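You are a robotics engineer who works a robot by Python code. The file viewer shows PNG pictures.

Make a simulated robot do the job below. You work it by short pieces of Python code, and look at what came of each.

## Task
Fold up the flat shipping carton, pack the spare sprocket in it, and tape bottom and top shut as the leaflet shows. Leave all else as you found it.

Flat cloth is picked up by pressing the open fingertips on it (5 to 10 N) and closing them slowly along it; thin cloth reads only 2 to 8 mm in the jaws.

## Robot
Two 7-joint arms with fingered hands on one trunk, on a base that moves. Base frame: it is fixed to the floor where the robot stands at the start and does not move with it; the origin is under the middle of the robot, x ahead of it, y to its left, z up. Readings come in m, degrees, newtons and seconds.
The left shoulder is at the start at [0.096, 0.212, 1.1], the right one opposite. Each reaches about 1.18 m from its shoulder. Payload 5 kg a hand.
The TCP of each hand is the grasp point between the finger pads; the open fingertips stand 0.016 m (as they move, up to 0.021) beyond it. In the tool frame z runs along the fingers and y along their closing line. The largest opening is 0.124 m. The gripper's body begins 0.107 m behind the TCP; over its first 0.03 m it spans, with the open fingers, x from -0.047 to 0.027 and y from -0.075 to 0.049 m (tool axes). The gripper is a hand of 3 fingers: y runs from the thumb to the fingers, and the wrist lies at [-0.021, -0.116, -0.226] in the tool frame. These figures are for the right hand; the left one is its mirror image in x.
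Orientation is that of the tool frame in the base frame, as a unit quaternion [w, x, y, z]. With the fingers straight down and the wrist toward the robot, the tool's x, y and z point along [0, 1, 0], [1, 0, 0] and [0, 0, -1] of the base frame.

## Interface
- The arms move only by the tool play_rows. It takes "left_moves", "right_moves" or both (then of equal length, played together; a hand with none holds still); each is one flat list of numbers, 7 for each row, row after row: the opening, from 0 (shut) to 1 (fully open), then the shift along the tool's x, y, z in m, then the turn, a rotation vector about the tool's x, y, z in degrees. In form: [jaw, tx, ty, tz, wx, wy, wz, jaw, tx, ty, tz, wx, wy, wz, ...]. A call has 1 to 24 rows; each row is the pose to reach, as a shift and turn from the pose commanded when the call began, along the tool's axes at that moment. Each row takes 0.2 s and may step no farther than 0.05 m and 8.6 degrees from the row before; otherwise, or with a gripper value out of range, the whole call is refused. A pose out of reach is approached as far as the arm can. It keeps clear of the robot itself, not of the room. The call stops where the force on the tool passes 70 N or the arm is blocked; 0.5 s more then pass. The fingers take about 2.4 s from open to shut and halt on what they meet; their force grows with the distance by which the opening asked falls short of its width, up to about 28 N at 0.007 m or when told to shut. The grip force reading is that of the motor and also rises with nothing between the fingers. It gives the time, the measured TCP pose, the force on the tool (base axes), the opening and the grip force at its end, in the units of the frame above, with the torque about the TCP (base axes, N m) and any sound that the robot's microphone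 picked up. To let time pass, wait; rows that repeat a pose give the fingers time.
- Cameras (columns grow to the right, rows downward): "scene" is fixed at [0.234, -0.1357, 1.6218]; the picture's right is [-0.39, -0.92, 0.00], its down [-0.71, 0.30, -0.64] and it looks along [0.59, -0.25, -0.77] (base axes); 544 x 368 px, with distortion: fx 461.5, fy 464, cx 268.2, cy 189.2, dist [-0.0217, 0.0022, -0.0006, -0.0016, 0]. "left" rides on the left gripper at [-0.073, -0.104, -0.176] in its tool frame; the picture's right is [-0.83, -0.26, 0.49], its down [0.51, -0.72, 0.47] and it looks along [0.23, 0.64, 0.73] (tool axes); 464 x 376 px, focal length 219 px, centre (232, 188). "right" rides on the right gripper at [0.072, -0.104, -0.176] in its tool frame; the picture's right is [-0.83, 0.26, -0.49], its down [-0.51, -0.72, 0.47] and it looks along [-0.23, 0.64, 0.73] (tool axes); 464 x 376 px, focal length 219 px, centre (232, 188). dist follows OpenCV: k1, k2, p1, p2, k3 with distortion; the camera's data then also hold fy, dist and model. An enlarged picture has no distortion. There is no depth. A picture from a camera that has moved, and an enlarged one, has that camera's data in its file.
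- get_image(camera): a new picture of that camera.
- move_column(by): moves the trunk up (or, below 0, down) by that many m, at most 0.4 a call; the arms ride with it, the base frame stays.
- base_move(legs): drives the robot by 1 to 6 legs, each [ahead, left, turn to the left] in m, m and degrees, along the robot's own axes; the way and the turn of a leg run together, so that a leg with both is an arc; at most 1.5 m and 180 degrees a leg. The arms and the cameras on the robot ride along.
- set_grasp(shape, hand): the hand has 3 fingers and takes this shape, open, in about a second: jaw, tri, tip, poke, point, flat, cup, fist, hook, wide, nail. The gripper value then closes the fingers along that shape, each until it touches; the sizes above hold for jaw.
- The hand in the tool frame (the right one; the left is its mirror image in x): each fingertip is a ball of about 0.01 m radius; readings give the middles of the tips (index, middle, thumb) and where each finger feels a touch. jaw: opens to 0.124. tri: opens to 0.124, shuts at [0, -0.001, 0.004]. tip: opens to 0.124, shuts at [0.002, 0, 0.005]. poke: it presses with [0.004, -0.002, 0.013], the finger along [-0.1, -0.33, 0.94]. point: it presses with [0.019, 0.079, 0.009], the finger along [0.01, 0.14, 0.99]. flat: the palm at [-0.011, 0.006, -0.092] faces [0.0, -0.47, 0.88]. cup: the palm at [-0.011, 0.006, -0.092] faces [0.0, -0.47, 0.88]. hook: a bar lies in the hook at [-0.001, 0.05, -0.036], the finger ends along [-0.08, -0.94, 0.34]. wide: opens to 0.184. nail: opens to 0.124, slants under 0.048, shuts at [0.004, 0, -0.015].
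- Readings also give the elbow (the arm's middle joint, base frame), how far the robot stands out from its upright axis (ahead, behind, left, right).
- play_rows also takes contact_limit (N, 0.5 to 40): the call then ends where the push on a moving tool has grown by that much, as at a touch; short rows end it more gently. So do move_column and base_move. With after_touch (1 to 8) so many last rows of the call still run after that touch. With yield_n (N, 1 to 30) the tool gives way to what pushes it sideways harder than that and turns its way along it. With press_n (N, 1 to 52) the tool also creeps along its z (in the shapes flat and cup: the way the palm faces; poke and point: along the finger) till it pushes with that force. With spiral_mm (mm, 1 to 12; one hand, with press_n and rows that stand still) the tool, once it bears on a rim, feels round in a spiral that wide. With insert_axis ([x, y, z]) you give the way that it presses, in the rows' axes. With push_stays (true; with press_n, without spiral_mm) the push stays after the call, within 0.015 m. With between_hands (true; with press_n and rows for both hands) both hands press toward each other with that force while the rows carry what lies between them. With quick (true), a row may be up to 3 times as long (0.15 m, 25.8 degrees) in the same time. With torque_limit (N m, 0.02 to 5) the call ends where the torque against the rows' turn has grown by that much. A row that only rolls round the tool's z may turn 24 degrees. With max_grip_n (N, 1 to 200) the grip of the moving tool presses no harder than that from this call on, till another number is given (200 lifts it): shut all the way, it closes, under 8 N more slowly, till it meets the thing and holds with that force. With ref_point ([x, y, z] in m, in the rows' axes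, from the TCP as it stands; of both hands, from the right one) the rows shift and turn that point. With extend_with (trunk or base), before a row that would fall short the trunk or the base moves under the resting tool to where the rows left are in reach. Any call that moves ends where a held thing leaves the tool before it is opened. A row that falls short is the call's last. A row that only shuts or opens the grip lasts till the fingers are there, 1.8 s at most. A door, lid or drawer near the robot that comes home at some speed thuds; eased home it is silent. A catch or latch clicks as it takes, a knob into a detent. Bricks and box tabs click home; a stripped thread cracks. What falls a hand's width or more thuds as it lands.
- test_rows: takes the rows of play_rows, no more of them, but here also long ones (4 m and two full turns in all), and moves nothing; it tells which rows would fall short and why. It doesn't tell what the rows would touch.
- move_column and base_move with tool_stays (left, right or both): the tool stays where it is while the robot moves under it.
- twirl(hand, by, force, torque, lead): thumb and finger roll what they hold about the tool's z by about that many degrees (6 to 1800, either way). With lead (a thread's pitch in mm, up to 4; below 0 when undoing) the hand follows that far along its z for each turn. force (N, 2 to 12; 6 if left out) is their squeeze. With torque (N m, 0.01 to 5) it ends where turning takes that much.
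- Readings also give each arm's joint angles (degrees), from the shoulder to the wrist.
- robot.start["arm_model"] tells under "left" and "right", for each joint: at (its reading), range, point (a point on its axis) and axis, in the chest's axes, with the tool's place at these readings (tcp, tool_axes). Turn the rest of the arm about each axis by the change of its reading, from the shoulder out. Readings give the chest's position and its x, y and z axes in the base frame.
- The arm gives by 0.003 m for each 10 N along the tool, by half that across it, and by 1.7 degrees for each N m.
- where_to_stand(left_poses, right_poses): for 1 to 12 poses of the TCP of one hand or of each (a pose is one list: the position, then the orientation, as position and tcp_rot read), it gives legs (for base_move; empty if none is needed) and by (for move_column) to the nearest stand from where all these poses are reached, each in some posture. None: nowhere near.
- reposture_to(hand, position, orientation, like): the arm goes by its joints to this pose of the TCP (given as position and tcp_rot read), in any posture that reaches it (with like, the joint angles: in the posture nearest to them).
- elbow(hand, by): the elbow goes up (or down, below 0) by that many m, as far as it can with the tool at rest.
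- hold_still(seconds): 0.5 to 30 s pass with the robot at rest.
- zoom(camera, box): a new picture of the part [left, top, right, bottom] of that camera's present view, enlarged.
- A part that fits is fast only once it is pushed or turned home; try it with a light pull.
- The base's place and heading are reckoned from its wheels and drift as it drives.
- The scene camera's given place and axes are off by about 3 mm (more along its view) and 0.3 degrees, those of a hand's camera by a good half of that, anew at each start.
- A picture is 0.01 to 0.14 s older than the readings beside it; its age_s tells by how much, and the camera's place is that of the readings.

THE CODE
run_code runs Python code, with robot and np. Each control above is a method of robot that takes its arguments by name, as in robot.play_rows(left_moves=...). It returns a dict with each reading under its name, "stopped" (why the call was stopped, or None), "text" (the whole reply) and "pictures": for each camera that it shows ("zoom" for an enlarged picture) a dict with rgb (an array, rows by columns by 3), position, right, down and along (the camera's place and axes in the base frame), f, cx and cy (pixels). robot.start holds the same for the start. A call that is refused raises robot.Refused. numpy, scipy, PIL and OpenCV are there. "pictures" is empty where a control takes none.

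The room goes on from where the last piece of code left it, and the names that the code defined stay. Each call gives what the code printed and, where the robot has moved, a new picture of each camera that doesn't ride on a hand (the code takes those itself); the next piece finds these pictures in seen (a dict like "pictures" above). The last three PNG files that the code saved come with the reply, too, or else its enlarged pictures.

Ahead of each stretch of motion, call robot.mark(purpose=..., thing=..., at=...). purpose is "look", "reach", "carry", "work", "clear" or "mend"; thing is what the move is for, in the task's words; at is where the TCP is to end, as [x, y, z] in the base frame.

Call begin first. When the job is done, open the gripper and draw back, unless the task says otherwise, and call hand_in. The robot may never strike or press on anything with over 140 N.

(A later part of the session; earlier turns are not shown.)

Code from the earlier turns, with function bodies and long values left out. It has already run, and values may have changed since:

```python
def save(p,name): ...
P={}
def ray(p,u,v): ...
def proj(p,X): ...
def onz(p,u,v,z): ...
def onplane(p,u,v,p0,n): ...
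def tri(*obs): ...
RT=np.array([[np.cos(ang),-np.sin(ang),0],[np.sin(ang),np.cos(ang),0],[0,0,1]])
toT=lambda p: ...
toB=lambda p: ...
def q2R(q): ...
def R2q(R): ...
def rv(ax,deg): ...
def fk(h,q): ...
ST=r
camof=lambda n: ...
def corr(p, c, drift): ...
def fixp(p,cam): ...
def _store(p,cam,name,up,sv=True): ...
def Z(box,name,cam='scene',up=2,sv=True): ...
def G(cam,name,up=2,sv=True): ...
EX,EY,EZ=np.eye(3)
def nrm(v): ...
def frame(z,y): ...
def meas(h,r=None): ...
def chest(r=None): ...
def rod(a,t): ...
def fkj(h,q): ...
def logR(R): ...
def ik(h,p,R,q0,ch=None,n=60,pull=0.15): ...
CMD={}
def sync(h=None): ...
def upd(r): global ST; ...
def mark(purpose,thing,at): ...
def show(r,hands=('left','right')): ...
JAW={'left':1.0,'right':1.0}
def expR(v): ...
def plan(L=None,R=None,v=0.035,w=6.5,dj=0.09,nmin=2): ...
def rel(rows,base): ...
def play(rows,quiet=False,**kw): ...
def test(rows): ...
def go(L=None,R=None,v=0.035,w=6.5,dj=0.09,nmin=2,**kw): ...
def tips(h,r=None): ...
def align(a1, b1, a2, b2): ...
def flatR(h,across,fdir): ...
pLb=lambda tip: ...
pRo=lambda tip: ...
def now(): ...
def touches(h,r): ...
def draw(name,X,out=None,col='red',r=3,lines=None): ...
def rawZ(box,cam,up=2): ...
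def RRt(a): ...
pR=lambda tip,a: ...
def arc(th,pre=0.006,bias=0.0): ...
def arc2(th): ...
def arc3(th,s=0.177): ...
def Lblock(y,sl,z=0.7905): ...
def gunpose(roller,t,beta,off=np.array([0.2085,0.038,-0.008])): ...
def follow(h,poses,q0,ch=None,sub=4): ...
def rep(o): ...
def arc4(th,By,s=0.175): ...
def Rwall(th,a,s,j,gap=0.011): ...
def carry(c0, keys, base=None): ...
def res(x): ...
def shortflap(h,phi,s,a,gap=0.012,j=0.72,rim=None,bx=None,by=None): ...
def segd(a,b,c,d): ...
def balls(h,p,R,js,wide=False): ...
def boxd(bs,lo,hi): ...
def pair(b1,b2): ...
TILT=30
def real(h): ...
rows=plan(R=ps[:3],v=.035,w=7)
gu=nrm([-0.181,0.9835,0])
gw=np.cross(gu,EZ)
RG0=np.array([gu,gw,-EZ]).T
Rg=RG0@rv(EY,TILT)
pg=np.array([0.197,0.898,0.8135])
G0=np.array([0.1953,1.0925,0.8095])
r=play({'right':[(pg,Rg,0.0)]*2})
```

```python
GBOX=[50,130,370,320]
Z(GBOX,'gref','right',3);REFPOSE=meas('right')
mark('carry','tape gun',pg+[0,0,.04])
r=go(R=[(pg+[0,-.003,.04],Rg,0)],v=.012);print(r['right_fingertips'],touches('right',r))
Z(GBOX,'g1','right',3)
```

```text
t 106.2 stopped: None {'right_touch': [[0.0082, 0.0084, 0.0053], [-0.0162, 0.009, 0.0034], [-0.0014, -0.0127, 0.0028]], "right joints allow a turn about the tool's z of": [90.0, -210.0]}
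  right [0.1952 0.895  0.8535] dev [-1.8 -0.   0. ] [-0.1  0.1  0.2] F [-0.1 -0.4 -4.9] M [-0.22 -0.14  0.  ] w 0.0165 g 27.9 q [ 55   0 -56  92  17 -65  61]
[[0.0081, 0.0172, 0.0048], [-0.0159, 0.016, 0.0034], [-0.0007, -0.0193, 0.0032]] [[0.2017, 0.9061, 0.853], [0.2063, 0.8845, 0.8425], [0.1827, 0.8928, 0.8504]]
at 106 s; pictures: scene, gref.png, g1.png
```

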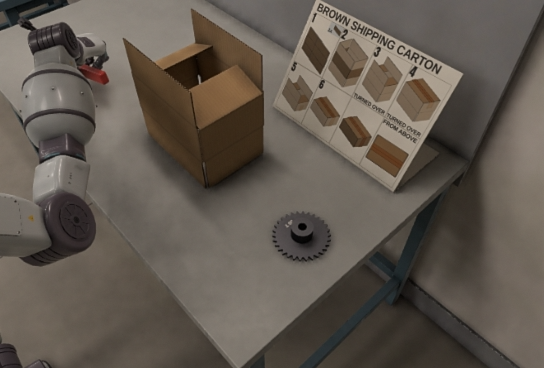

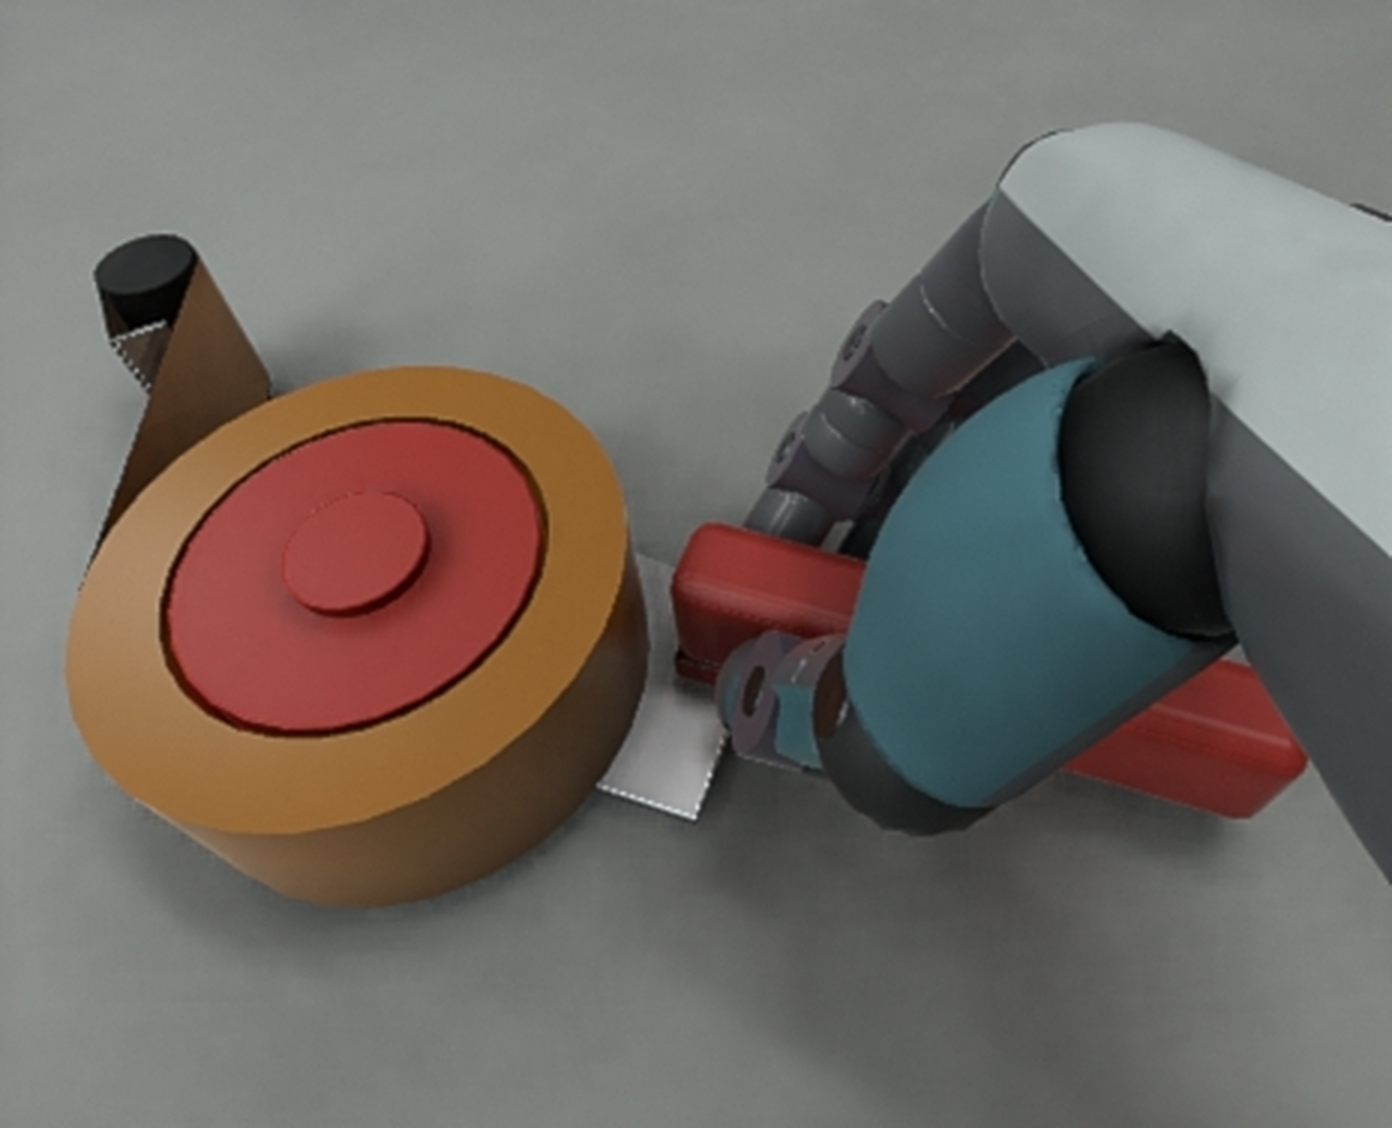

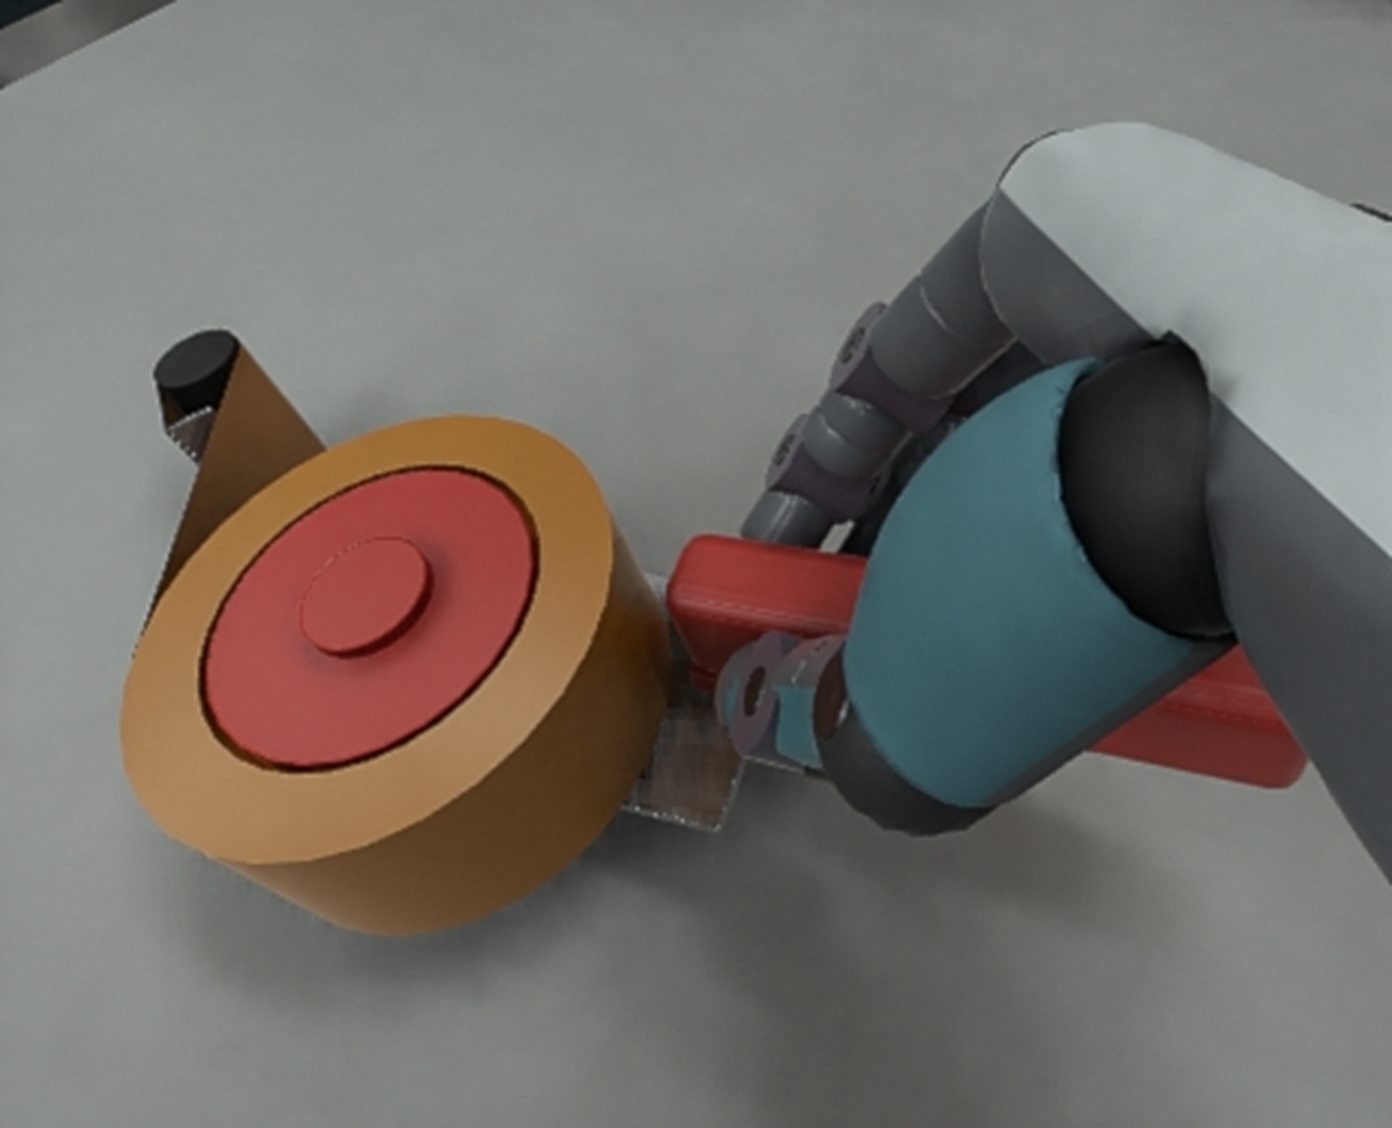

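```python
RGe=np.array([EY,EX,-EZ]).T   # gun axes (u,w,n) at the table's right end
Rge=RGe@rv(EY,TILT)
ff=nrm([0,.88,.47]);mm=nrm([0,-.47,.88])
# hook: tool axes in gun axes: x=-u, hand direction = n, palm normal = w
HK=np.array([[-1,0,0],[0,0,1.],[0,1,0]]).T@np.array([EX,ff,mm])
print(HK,np.linalg.det(HK))
hc=np.array([0,0.006,-0.092])+0.0115*mm+0.015*ff
dr=[(np.array([.135,.78,.852]),rv(EZ,-3)@Rg),(np.array([.115,.55,.852]),Rge),(np.array([.115,.1,.852]),Rge),(np.array([.115,-.015,.845]),Rge),(np.array([.115,-.015,.8135]),Rge)]
o=follow('right',dr,ST['right_joint angles']);rep(o)
bl=real('left')
for (p,R),x_ in zip(dr,o):
    b=balls('right',p,R,x_[3]);print('box %.3f left %.3f'%(boxd(b,[.214,.367,.78],[.402,.635,1.06]),pair(b,bl)))
Rh=RGe@HK;ph=np.array([.115,-.042,.809])-Rh@hc
def gunT(roller,beta):
    R=rv(EX,-beta)@np.array([-EZ,EY,EX]).T;return R
print('u at beta 30',gunT(0,30)[:,0])
def hookpose(roller,beta):
    Rg_=gunT(roller,beta);Rh_=Rg_@HK;return (np.array(roller)+Rg_@[-.221,-.038,0]-Rh_@hc,Rh_)
top=.975
ps=[(ph,Rh),(ph+[0,0,.1],Rh),hookpose([.3075,.25,.95],-30),hookpose([.3075,.355,top-.05],-20),hookpose([.3075,.38,top+.012],5),hookpose([.3075,.62,top+.012],30),hookpose([.3075,.647,top-.05],42),hookpose([.3075,.647,top-.05],10)]
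for q0 in([50,50,-40,100,30,-70,-130],[50,50,-40,100,-140,70,50]):
    print();rep(follow('right',ps,q0))
```

```text
[[-1.      0.      0.    ]
 [ 0.     -0.4711  0.8821]
 [ 0.      0.8821  0.4711]] 1.0
     [ 56.  18. -64. 110.  18. -67.  75.] err 0.000 m 33 elb [-0.13  0.24  0.93] wr [0.04 0.63 1.04]
     [ 48.  44. -55. 125.  24. -59.  77.] err 0.000 m 18 elb [-0.23  0.04  0.99] wr [-0.    0.42  1.04]
     [ 44.  87. -54. 104. 114. -19.  -1.] err 0.000 m 39 elb [-0.37 -0.12  1.26] wr [-0.   -0.03  1.04]
     [ 26.  86. -35.  90. 139. -29. -29.] err 0.000 m 25 elb [-0.38 -0.12  1.25] wr [-0.   -0.15  1.03]
     [  8.  71.  -4.  87. 113. -40. -17.] err 0.000 m 50 elb [-0.42 -0.09  1.14] wr [-0.   -0.15  1.  ]
box 0.071 left 0.158
box 0.034 left 0.265
box 0.263 left 0.293
box 0.376 left 0.293
box 0.376 left 0.293
u at beta 30 [ 0.    -0.5   -0.866]

     [  58.   79.  -68.   97.   64.  -38. -154.] err 0.000 m 18 elb [-0.33 -0.11  1.21] wr [ 0.04 -0.02  0.99]
     [  66.   85.  -68.  104.   70.  -45. -156.] err 0.000 m 16 elb [-0.36 -0.12  1.26] wr [ 0.04 -0.02  1.09]
     [  60.   71.  -56.   99. -103.  -25.  -66.] err 0.000 m 45 elb [-0.28 -0.09  1.17] wr [0.12 0.05 1.07]
     [  63.   64.  -58.  108.  -68.  -21. -117.] err 0.000 m 36 elb [-0.24 -0.06  1.14] wr [0.12 0.18 1.08]
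     [ 119.   60. -114.  117.  -27.  -34. -157.] err 0.000 m 15 elb [-0.14 -0.04  1.33] wr [0.12 0.29 1.2 ]
     [ 138.    9. -133.  108.    7.  -58. -165.] err 0.000 m 6 elb [0.03 0.3  1.5 ] wr [0.12 0.62 1.21]
     [ 134.   -4. -137.  100.   14.  -59. -172.] err 0.000 m 0 elb [0.04 0.4  1.47] wr [0.12 0.7  1.15]
     [ 123.   21. -125.  109.  -13.  -62. -154.] err 0.000 m 17 elb [0.04 0.21 1.38] wr [0.12 0.57 1.14]

     [  39.   77.  -45.   97. -117.   43.   23.] err 0.000 m 46 elb [-0.35 -0.1   1.18] wr [ 0.04 -0.02  0.99]
     [  44.   84.  -45.  104. -111.   48.   23.] err 0.000 m 40 elb [-0.36 -0.11  1.24] wr [ 0.04 -0.02  1.09]
     [  42.   63.  -30.   99. -124.  -14.  -53.] err 0.000 m 39 elb [-0.3  -0.06  1.1 ] wr [0.12 0.05 1.07]
     [  34.   35.   -8.  108. -115.   16.  -96.] err 0.000 m 36 elb [-0.28  0.09  0.93] wr [0.12 0.18 1.08]
     [  45.   23.   -8.  117. -143.   46.  -97.] err 0.000 m 21 elb [-0.2   0.18  0.91] wr [0.12 0.29 1.2 ]
     [  79.   19.  -64.  109. -164.   64.  -60.] err 0.133 m 0 elb [-0.01  0.23  1.07] wr [0.12 0.62 1.22]
     [ 123.    6. -124.  100. -164.   63.  -10.] err 0.049 m 0 elb [0.07 0.33 1.39] wr [0.12 0.7  1.15]
     [ 132.   14. -137.  113. -164.   66.   38.] err 0.250 m 0 elb [0.04 0.26 1.45] wr [0.1  0.57 1.14]
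at 106 s; pictures: none, as the robot has not moved
```

```python
for dl in(-45,-30,-15,0,15,30):
    Gd=rv(EZ,dl)@RGe;Rh=Gd@HK;ph=np.array([.115,0.01,.809])-0.052*Gd[:,0]-Rh@hc
    for q0 in([50,25,0,90,110,-90,160],[30,30,20,90,140,-80,140]):
        q,e,m,js=ik('right',ph,Rh,q0,n=100);print(dl,q.round(0),round(e,3),round(m),js[3].round(2),js[5].round(2))
ps=[hookpose([.3075,.25,.95],-30),hookpose([.3075,.355,top-.05],-20),hookpose([.3075,.38,top+.012],5),hookpose([.3075,.62,top+.012],30),hookpose([.3075,.647,top-.05],42),hookpose([.3075,.647,top-.05],10)]
rep(follow('right',ps[::-1],[70,20,-40,110,20,-60,60]))
```

```text
-45 [ 71. -19.  83. 103. -36. -72. 140.] 0.0 4 [-0.05  0.47  1.01] [0.04 0.04 0.99]
-45 [ 70. -19.  82. 103. -36. -72. 141.] 0.0 4 [-0.05  0.47  1.  ] [0.04 0.04 0.99]
-30 [ 55. -13.  66. 101. -21. -84. 140.] 0.0 10 [-0.12  0.43  0.92] [0.04 0.02 0.99]
-30 [ 55. -12.  66. 101. -21. -84. 140.] 0.0 11 [-0.12  0.43  0.92] [0.04 0.02 0.99]
-15 [ 48.  -6.  56.  99.  -8. -91. 135.] 0.0 17 [-0.17  0.37  0.88] [ 0.04 -0.    0.99]
-15 [ 47.  -6.  56.  99.  -8. -91. 135.] 0.0 17 [-0.17  0.37  0.88] [ 0.04 -0.    0.99]
0 [ 38.   5.  44.  97.   9. -95. 136.] 0.0 20 [-0.24  0.29  0.86] [ 0.04 -0.02  0.99]
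0 [ 38.   5.  44.  97.   9. -95. 136.] 0.0 20 [-0.24  0.29  0.86] [ 0.04 -0.02  0.99]
15 [ 28.  22.  28.  94.  33. -91. 141.] 0.0 24 [-0.32  0.16  0.87] [ 0.05 -0.04  0.99]
15 [ 28.  23.  27.  94.  34. -91. 142.] 0.0 24 [-0.33  0.16  0.88] [ 0.05 -0.04  0.99]
30 [ 23.  41.  10.  90.  56. -80. 141.] 0.0 31 [-0.36  0.04  0.95] [ 0.07 -0.05  0.99]
30 [ 23.  43.   9.  90.  57. -79. 142.] 0.0 30 [-0.37  0.03  0.96] [ 0.07 -0.05  0.99]
     [ 51.   9. -38. 109.  -4. -46. 108.] err 0.000 m 31 elb [-0.14  0.3   0.91] wr [0.12 0.57 1.14]
     [ 65.   6. -56. 100.  -9. -63.  99.] err 0.000 m 28 elb [-0.06  0.33  0.97] wr [0.12 0.7  1.15]
     [ 66.  11. -50. 108.  -1. -63. 104.] err 0.000 m 34 elb [-0.05  0.29  0.99] wr [0.12 0.62 1.21]
     [ 48.  35. -19. 117.  32. -38. 100.] err 0.000 m 27 elb [-0.2   0.09  0.96] wr [0.12 0.29 1.2 ]
     [ 35.  38. -11. 108.  62. -13.  90.] err 0.000 m 36 elb [-0.28  0.07  0.94] wr [0.12 0.18 1.08]
     [ 51.  69. -44.  99.  71.  21. 116.] err 0.000 m 45 elb [-0.29 -0.08  1.15] wr [0.12 0.05 1.07]
at 106 s; pictures: none, as the robot has not moved
```

```python
pe=np.array([.125,-.0155,.8135])
dr=[(np.array([.14,.79,.852]),Rg),(np.array([.112,.58,.852]),Rg),(np.array([.112,.30,.852]),Rg),(np.array([.122,.04,.85]),Rg),(pe+[0,0,.02],Rg)]
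rows=plan(R=dr,v=.035);t=test(rows)
if 'every row' in t['text']:
    mark('carry','tape gun',pe);r=play(rows);print(toT(r['right_elbow']),touches('right',r))
    Z(GBOX,'g1','right',2);G('scene','s')
```

```text
test 29 rows: every row is in reach
right fingertips at the last pose, as now bent (base frame): [[0.566, -0.331, 0.835], [0.547, -0.342, 0.824], [0.54, -0.305, 0.833]]
t 112.9 stopped: None {'right_touch': [[0.007, 0.0092, 0.005], [-0.0161, 0.0093, 0.0058], [-0.0014, -0.0133, 0.0031]], "right joints allow a turn about the tool's z of": [200.0, -90.0]}
  right [ 0.1275 -0.0158  0.835 ] dev [ 2.5 -0.3  1.5] [ 0.4 -0.   0.4] F [-0.1 -0.6 -1.6] M [ 0.13 -0.11 -0.01] w 0.0145 g 27.8 q [ 25  75 -22  81 125 -48 -31]
[-0.3732 -0.0991  1.169 ] [[0.1349, -0.0056, 0.8342], [0.1387, -0.0248, 0.8219], [0.1144, -0.0179, 0.8316]]
at 113 s; pictures: scene, g1.png, s.png
```

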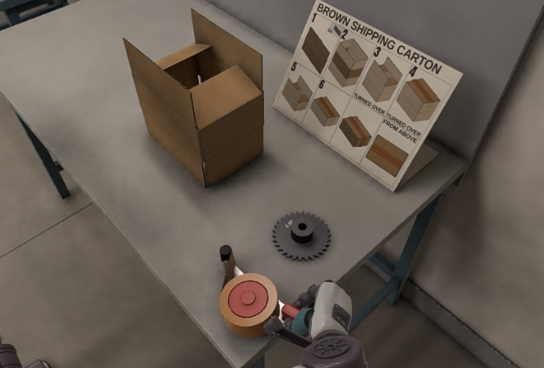

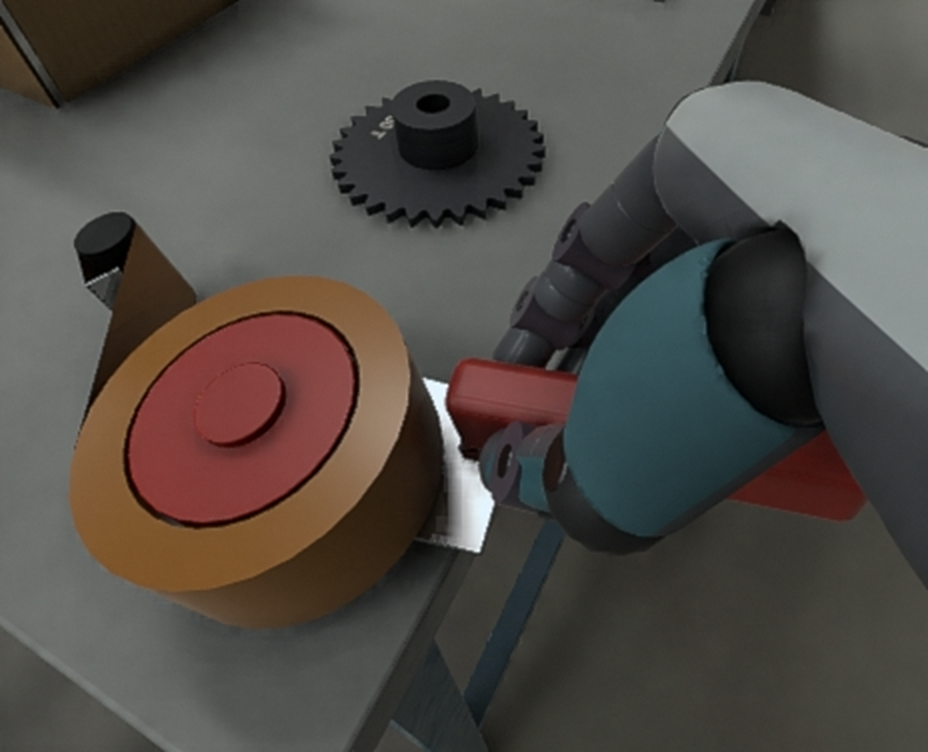

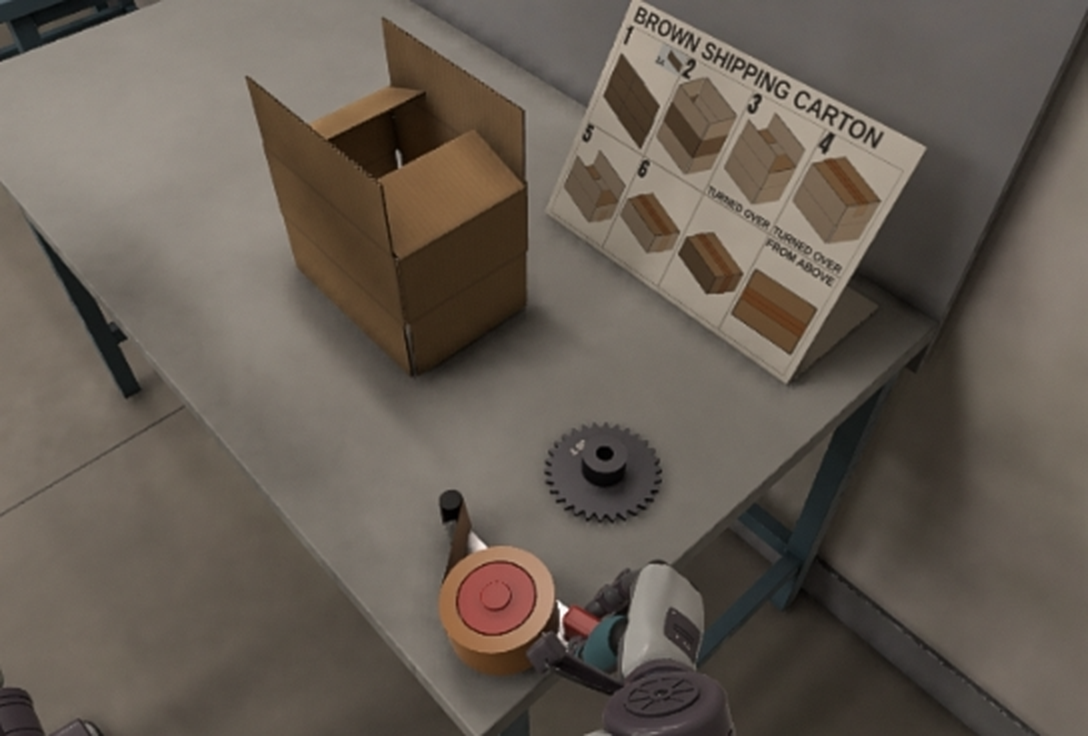

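```python
r=go(R=[(pe+[0,0,-.0005],Rg)],v=.006,contact_limit=8);print(touches('right',r))
Z(GBOX,'g1','right',2)
```

```text
t 114.4 stopped: None {'right_touch': [[0.0076, 0.0088, 0.0055], [-0.0166, 0.0102, 0.006], [-0.0009, -0.0123, 0.0031]], "right joints allow a turn about the tool's z of": [210.0, -90.0]}
  right [ 0.1258 -0.0153  0.8165] dev [0.8 0.2 3.5] [0.2 0.2 0.2] F [ 0.7 -0.2  0.1] M [ 0.24  0.03 -0.04] w 0.0141 g 28.4 q [ 25  73 -22  80 124 -48 -32]
[[0.1327, -0.0045, 0.8155], [0.1378, -0.0245, 0.8029], [0.1135, -0.0168, 0.8134]]
at 114 s; pictures: scene, g1.png
```

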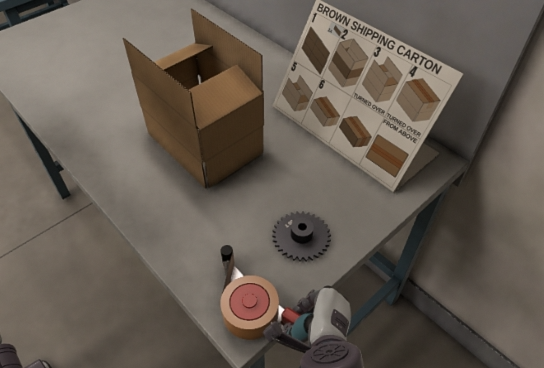

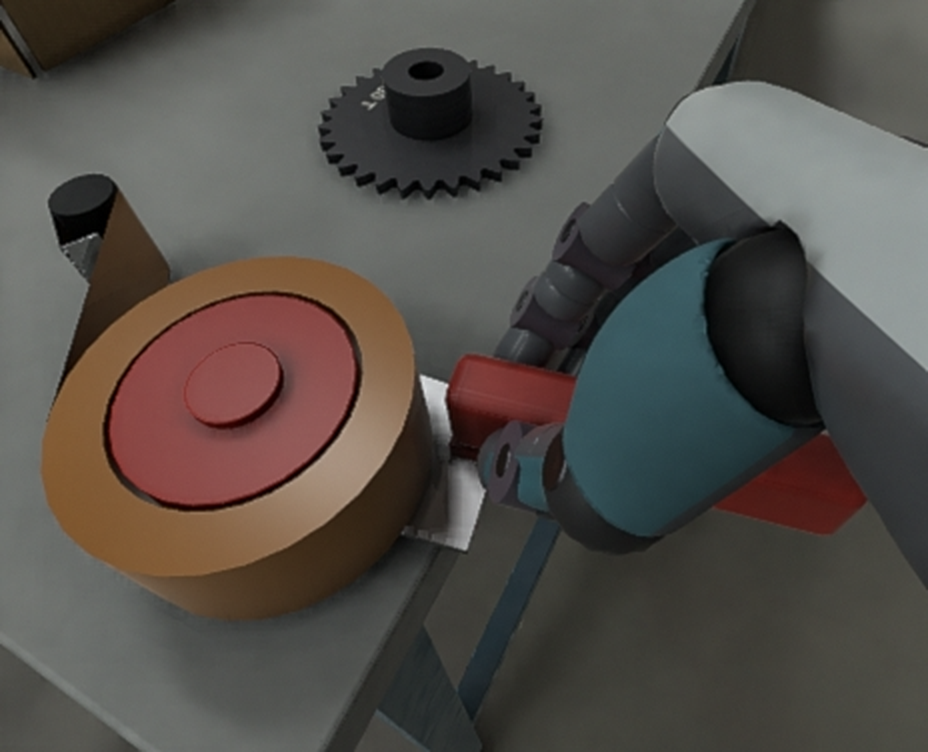

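```python
mark('clear','tape gun',pe+[0,-.05,.11])
p_=meas('right')[0];sync('right')
r=play({'right':[(p_,Rg,.45)]},quiet=True)
r=go(R=[(p_+[0,-.012,.04],Rg,.6),(p_+[0,-.06,.12],rv(EZ,-25)@Rg,.9)],v=.03)
Z([60,60,400,376],'r2','right');Z([190,230,370,368],'s')
```

```text
t 117.1 stopped: None {"right joints allow a turn about the tool's z of": [80.0, -20.0]}
  right [ 0.1261 -0.0739  0.9355] dev [ 0.4  1.4 -1. ] [-0.1 -0.1  0. ] F [1.6 0.3 0.2] M [0.01 0.04 0.03] w 0.0691 g 0.0 q [ 21 100 -34  94 154 -20 -25]
at 118 s; pictures: scene, r2.png, s.png
```

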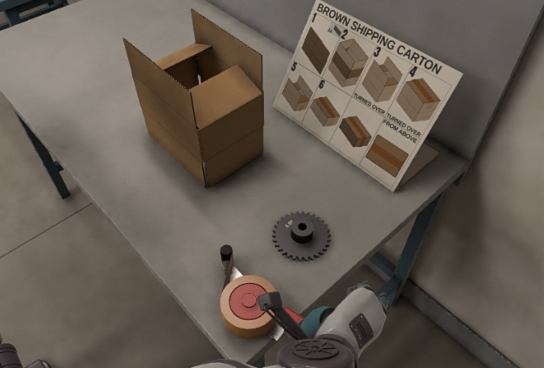

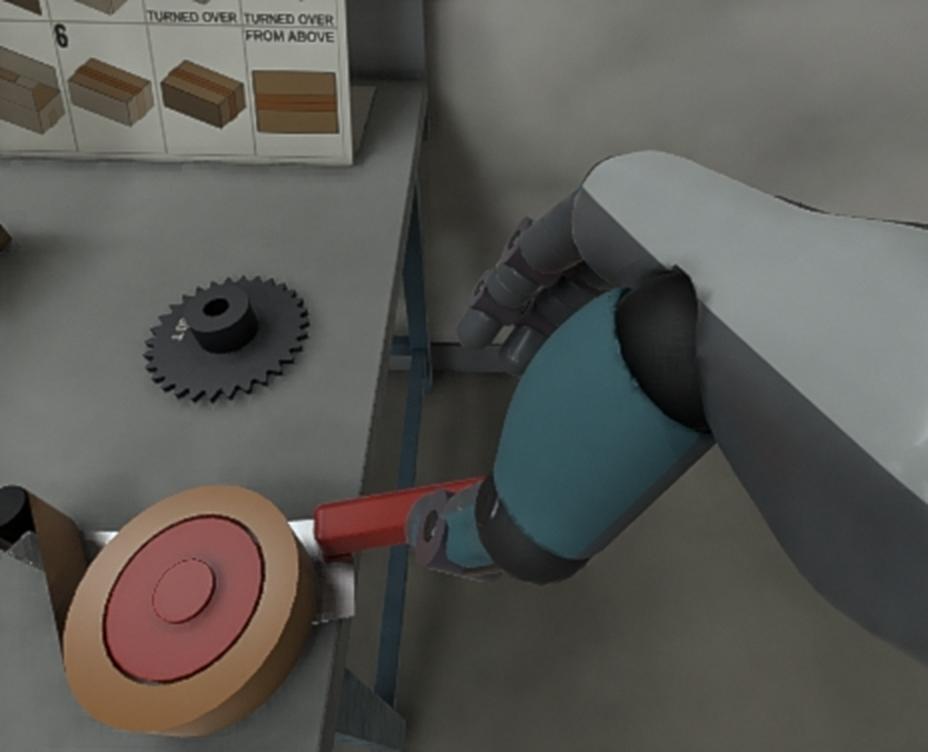

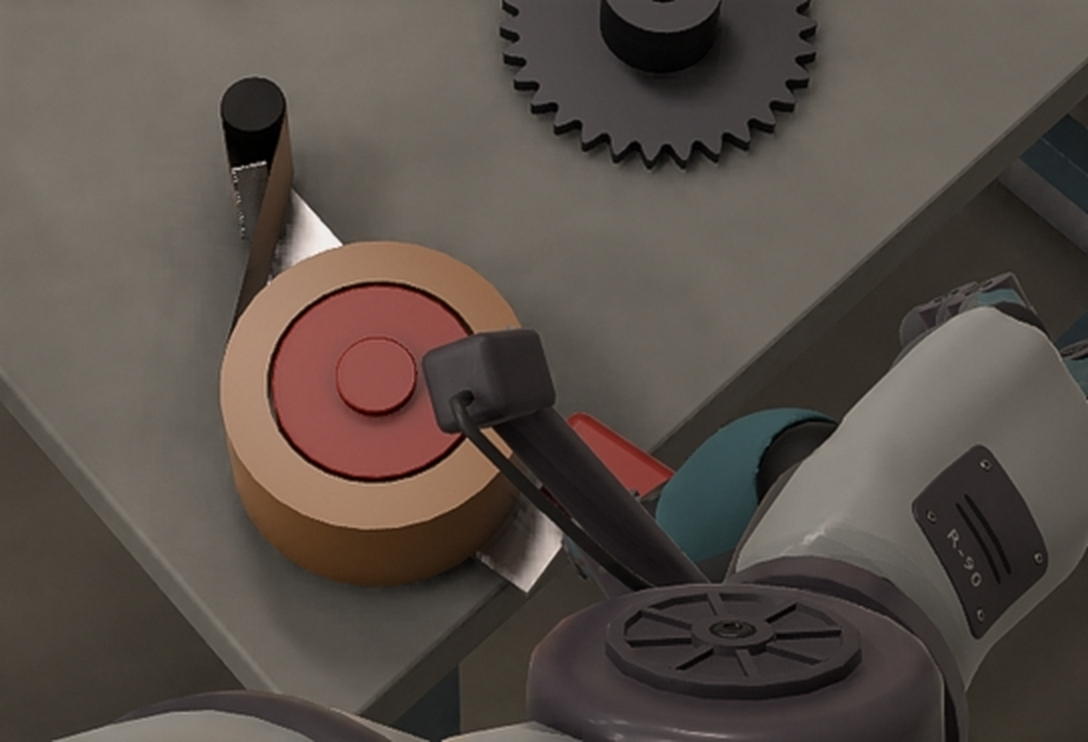

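```python
GM={k:RG0.T@(np.array(v)-G0) for k,v in {'roller':[.1953,1.0925,.836],'hub':[.1553,.979,.838],'plate':[.156,.9024,.7825],'blade':[.1727,1.0755,.836],'root':[.1922,.9235,.809]}.items()};print(GM)
hub=tri(('r2',183,588),('s',376,373));print(hub,onz('r2',183,588,.838),onz('s',376,373,.838))
rol=onz('s',253,104,.836);print('roller',rol,'plate',*tri(('r2',354,615),('s',527,592)),onz('r2',354,615,.7825))
print('handle',onz('r2',315,512,.824),onz('r2',478,478,.824),onz('r2',326,556,.794),onz('r2',406,545,.794))
print('table edge',onz('r2',362,480,.778),onz('r2',335,690,.778))
def fit2d(M,X):
    M=np.array(M)[:,:2]*[1,-1];X=np.array(X)[:,:2];m=M.mean(0);x_=X.mean(0);H=(M-m).T@(X-x_);a=np.arctan2(H[0,1]-H[1,0],H[0,0]+H[1,1])
    u=np.array([np.cos(a),np.sin(a),0]);R=np.array([u,np.cross(u,EZ),-EZ]).T;o=x_-R[:2,:2]@(m*[1,-1]);return np.r_[o,.8095],R
Ge,RGe=fit2d([GM['roller'],GM['hub'],GM['plate']],[rol,onz('s',376,373,.838),onz('s',527,592,.7825)]);print(Ge,RGe[:,0],Ge+RGe@GM['root'])
mark('reach','tape gun',Ge+RGe@GM['root'])
r=upd(robot.set_grasp(shape='hook',hand='right'));JAW['right']=1.0;sync('right');show(r,['right']);print(r['right_fingertips'])
G('right','r',2);G('scene','s',2)
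```

```text
{'roller': array([ 0.    ,  0.    , -0.0265]), 'hub': array([-0.1044, -0.0599, -0.0285]), 'plate': array([-0.1798, -0.0731,  0.027 ]), 'blade': array([-0.0126, -0.0253, -0.0265]), 'root': array([-0.1656, -0.0336,  0.0005])}
(array([0.0803, 0.06  , 0.8496]), array([0.0016, 0.0016])) [0.0841 0.067  0.838 ] [0.0827 0.0634 0.838 ]
roller [0.1211 0.1779 0.836 ] plate [ 0.0878 -0.0065  0.7661] [0.001 0.001] [ 0.084  -0.0088  0.7825]
handle [0.127  0.0138 0.824 ] [ 0.1485 -0.0788  0.824 ] [0.1121 0.0105 0.794 ] [ 0.119  -0.0363  0.794 ]
table edge [ 0.1654 -0.0007  0.778 ] [ 0.0496 -0.0034  0.778 ]
[0.1212 0.178  0.8095] [-0.1916  0.9815  0.    ] [0.12   0.0089 0.809 ]
t 119.2 stopped: None {}
  right [ 0.1256 -0.0736  0.9355] dev [0. 0. 0.] [0. 0. 0.] F [ 0.2 -0.3  0. ] M [-0.   -0.01  0.03] w 0.04 g 0.1 q [ 21 100 -34  94 154 -20 -25]
[[0.0122, 0.0435, -0.0184], [-0.0156, 0.0509, -0.0089], [0.0605, 0.0592, -0.0514]]
at 119 s; pictures: scene, r.png, s.png
```

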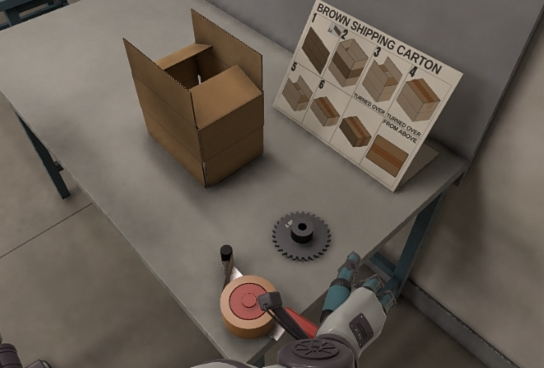

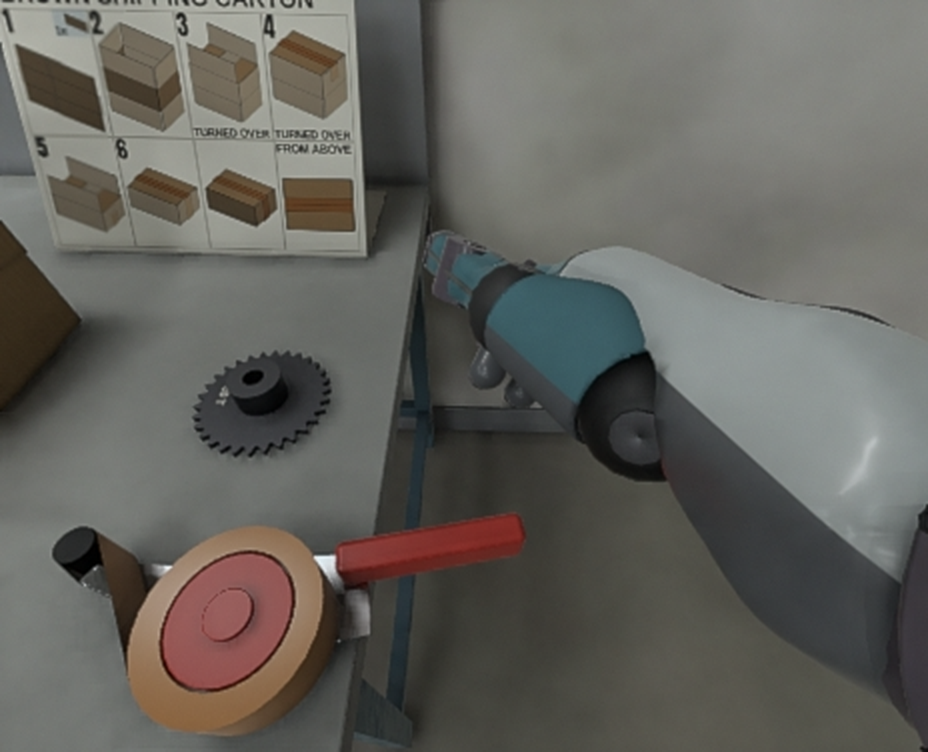

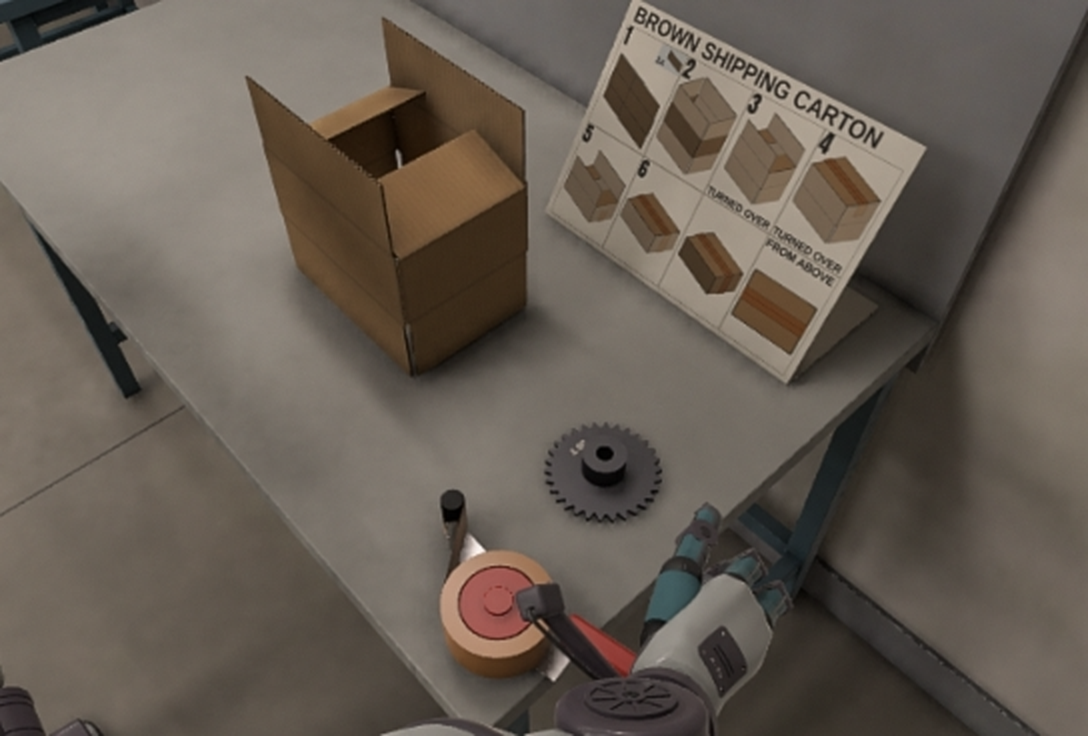

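```python
P['rh']=P['r'];Z([290,240,410,340],'s');Z([190,100,350,260],'r2','right')
p_,R_=meas('right');pal=np.array([0,0.006,-0.092])
def fm(X): t=R_.T@(X-p_);return np.array([t[0],(t-pal)@ff,(t-pal)@mm])
print([fm(t) for t in tips('right')])
print(onz('rh',338,547,.824),onz('rh',522,515,.824),onz('rh',524,545,.80))
```

```text
[array([0.0122, 0.0678, 0.0473]), array([-0.0156,  0.0788,  0.0521]), array([0.0605, 0.0661, 0.0107])]
[0.1266 0.012  0.824 ] [ 0.1517 -0.1148  0.824 ] [ 0.1393 -0.118   0.8   ]
at 119 s; pictures: s.png, r2.png
```

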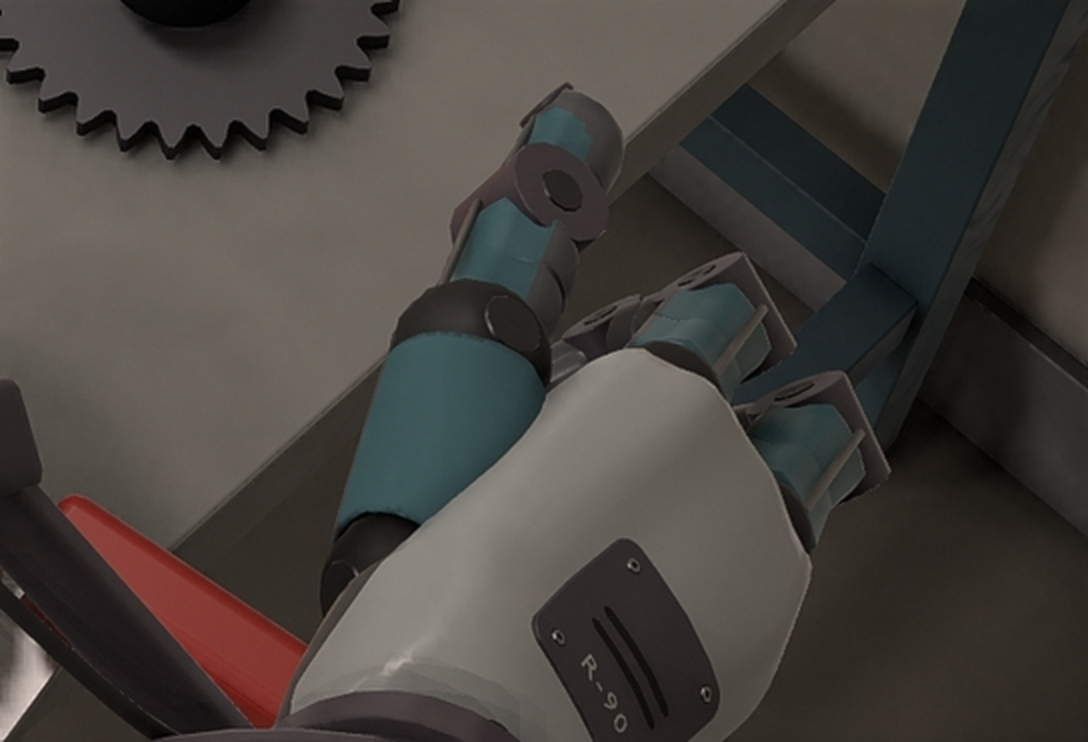

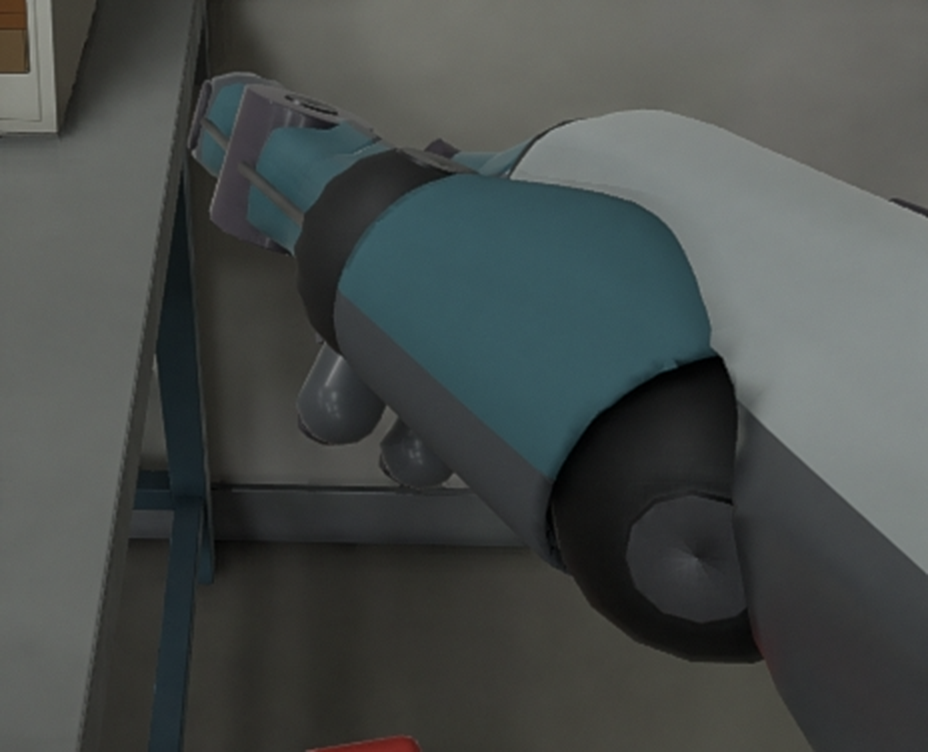

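```python
for k,o in {'IP disc':[('s',562,189),('r2',311,104)],'MCP disc':[('s',511,320),('r2',428,160)],'MCP centre':[('s',470,345),('r2',385,250)],'base centre':[('s',385,570),('r2',690,510)],'base disc':[('s',340,578),('r2',694,559)]}.items():
    X,e=tri(*o);print(k,fm(X),e)
```

```text
IP disc [ 0.0551  0.0446 -0.004 ] [0.0007 0.0007]
MCP disc [ 0.0409  0.0062 -0.0108] [0.0012 0.0012]
MCP centre [0.038  0.0084 0.0032] [0.001 0.001]
base centre [ 0.0124 -0.0466 -0.0031] [0.0013 0.0013]
base disc [ 0.0155 -0.0567 -0.0019] [0.0013 0.0013]
at 119 s; pictures: none, as the robot has not moved
```

```python
sl=np.radians(13)
hx=np.cos(sl)*EX+np.sin(sl)*mm; hw=-np.sin(sl)*EX+np.cos(sl)*mm
GT=np.array([-hx,hw,ff]).T      # gun axes in the tool frame
hc=pal+0.015*ff+0.0185*mm
gpt=GM['root']+[-.056,0,0]      # gripped point in the gun frame
GO=hc-GT@gpt                    # roller's middle in the tool frame
def handfor(o,Rgun): R_=Rgun@GT.T;return (np.array(o)-R_@GO,R_)
ph,Rh=handfor(Ge,RGe);wv=RGe[:,1]
pre=ph-0.085*wv+[0,-.005,.13]
q1,e,m,js=ik('right',pre,Rh,[35,20,30,97,25,-90,140],n=100);print(q1.round(0),e,m,js[3],pre)
rep(follow('right',[(pre,Rh),(ph-.085*wv,Rh),(ph,Rh)],q1))
q0=np.array(ST['right_joint angles']);c,C=chest()
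for f in np.linspace(0,1,9):
    p,R,js,_=fkj('right',q0+(q1-q0)*f);p=C@p+c;R=C@R;b=balls('right',p,R,js@C.T+c)+[(p+R@[0,.07,-.02],.025),(p+R@[.06,.06,-.05],.015)]
    print(round(f,2),p.round(3),'gun %.3f table %.3f'%(boxd(b,[.02,-.12,.78],[.16,.19,.84]),boxd(b,[0,0,.73],[.75,1.4,.78])))
test(plan(R=[(CMD['right'][0]+[-.04,-.04,0],rv(EZ,-70)@CMD['right'][1]),(pre,Rh)],v=.03,w=7.5))
```

```text
[  28.   21.   39.  111.   28. -108.  155.] 1.7772239894833365e-16 7.298966716683822 [-0.3271  0.1649  0.8687] [ 0.1127 -0.0695  0.916 ]
     [  28.   21.   39.  111.   28. -108.  155.] err 0.000 m 7 elb [-0.33  0.16  0.87] wr [-0.03 -0.04  1.12]
     [ 28.  10.  43. 103.  19. -96. 142.] err 0.000 m 19 elb [-0.33  0.25  0.84] wr [-0.03 -0.04  0.99]
     [ 40.   5.  44.  96.   7. -95. 137.] err 0.000 m 20 elb [-0.23  0.29  0.86] wr [ 0.05 -0.02  0.99]
0.0 [ 0.124 -0.075  0.936] gun 0.092 table 0.176
0.12 [0.147 0.036 0.947] gun 0.099 table 0.147
0.25 [0.159 0.108 0.966] gun 0.111 table 0.153
0.38 [0.172 0.145 0.984] gun 0.121 table 0.160
0.5 [0.191 0.149 0.998] gun 0.127 table 0.162
0.62 [0.209 0.121 1.004] gun 0.122 table 0.158
0.75 [0.213 0.064 0.997] gun 0.095 table 0.142
0.88 [ 0.185 -0.008  0.97 ] gun 0.049 table 0.116
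1.0 [ 0.113 -0.07   0.916] gun -0.001 table 0.083
test 25 rows: right hand would fall short: row 19, 20, 21, 22, 23, 24 (row 19: joint 3, 7 at its end (1 is at the shoulder); short by 0.003 m and 2.0 degrees; another posture of the arm reaches the last pose; with extend_with the robot looks for a place from which the rows are in reach)
right fingertips at the last pose, as now bent (base frame): [[0.47, -0.297, 0.886], [0.497, -0.293, 0.875], [0.412, -0.277, 0.888]]
at 119 s; pictures: scene
```

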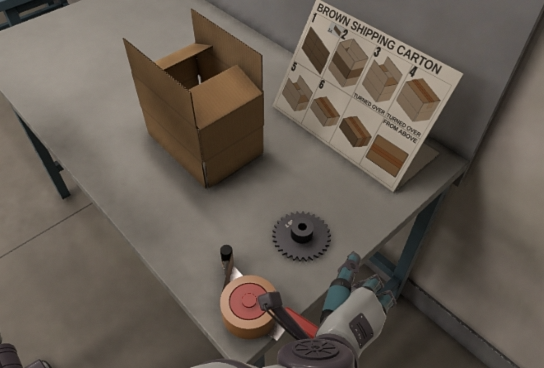

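```python
def repost(h,p,R,like):
    r=upd(robot.reposture_to(hand=h,position=[float(a) for a in toB(p)],orientation=R2q(RT@R),like=[float(a) for a in like]));sync(h);show(r,[h]);return r
mark('reach','tape gun',pre)
r=repost('right',pre+[-.005,0,.005],Rh,q1);print(toT(r['right_elbow']))
G('right','r',2);Z([190,200,420,368],'s')
```

```text
t 124.3 stopped: None {}
  right [ 0.1079 -0.0717  0.9209] dev [0. 0. 0.] [0. 0. 0.] F [0.3 0.1 0.2] M [0.02 0.   0.01] w 0.0397 g 0.1 q [ 16  36  31 112  44 -96 171]
[-0.415   0.0623  0.9233]
at 124 s; pictures: scene, r.png, s.png
```

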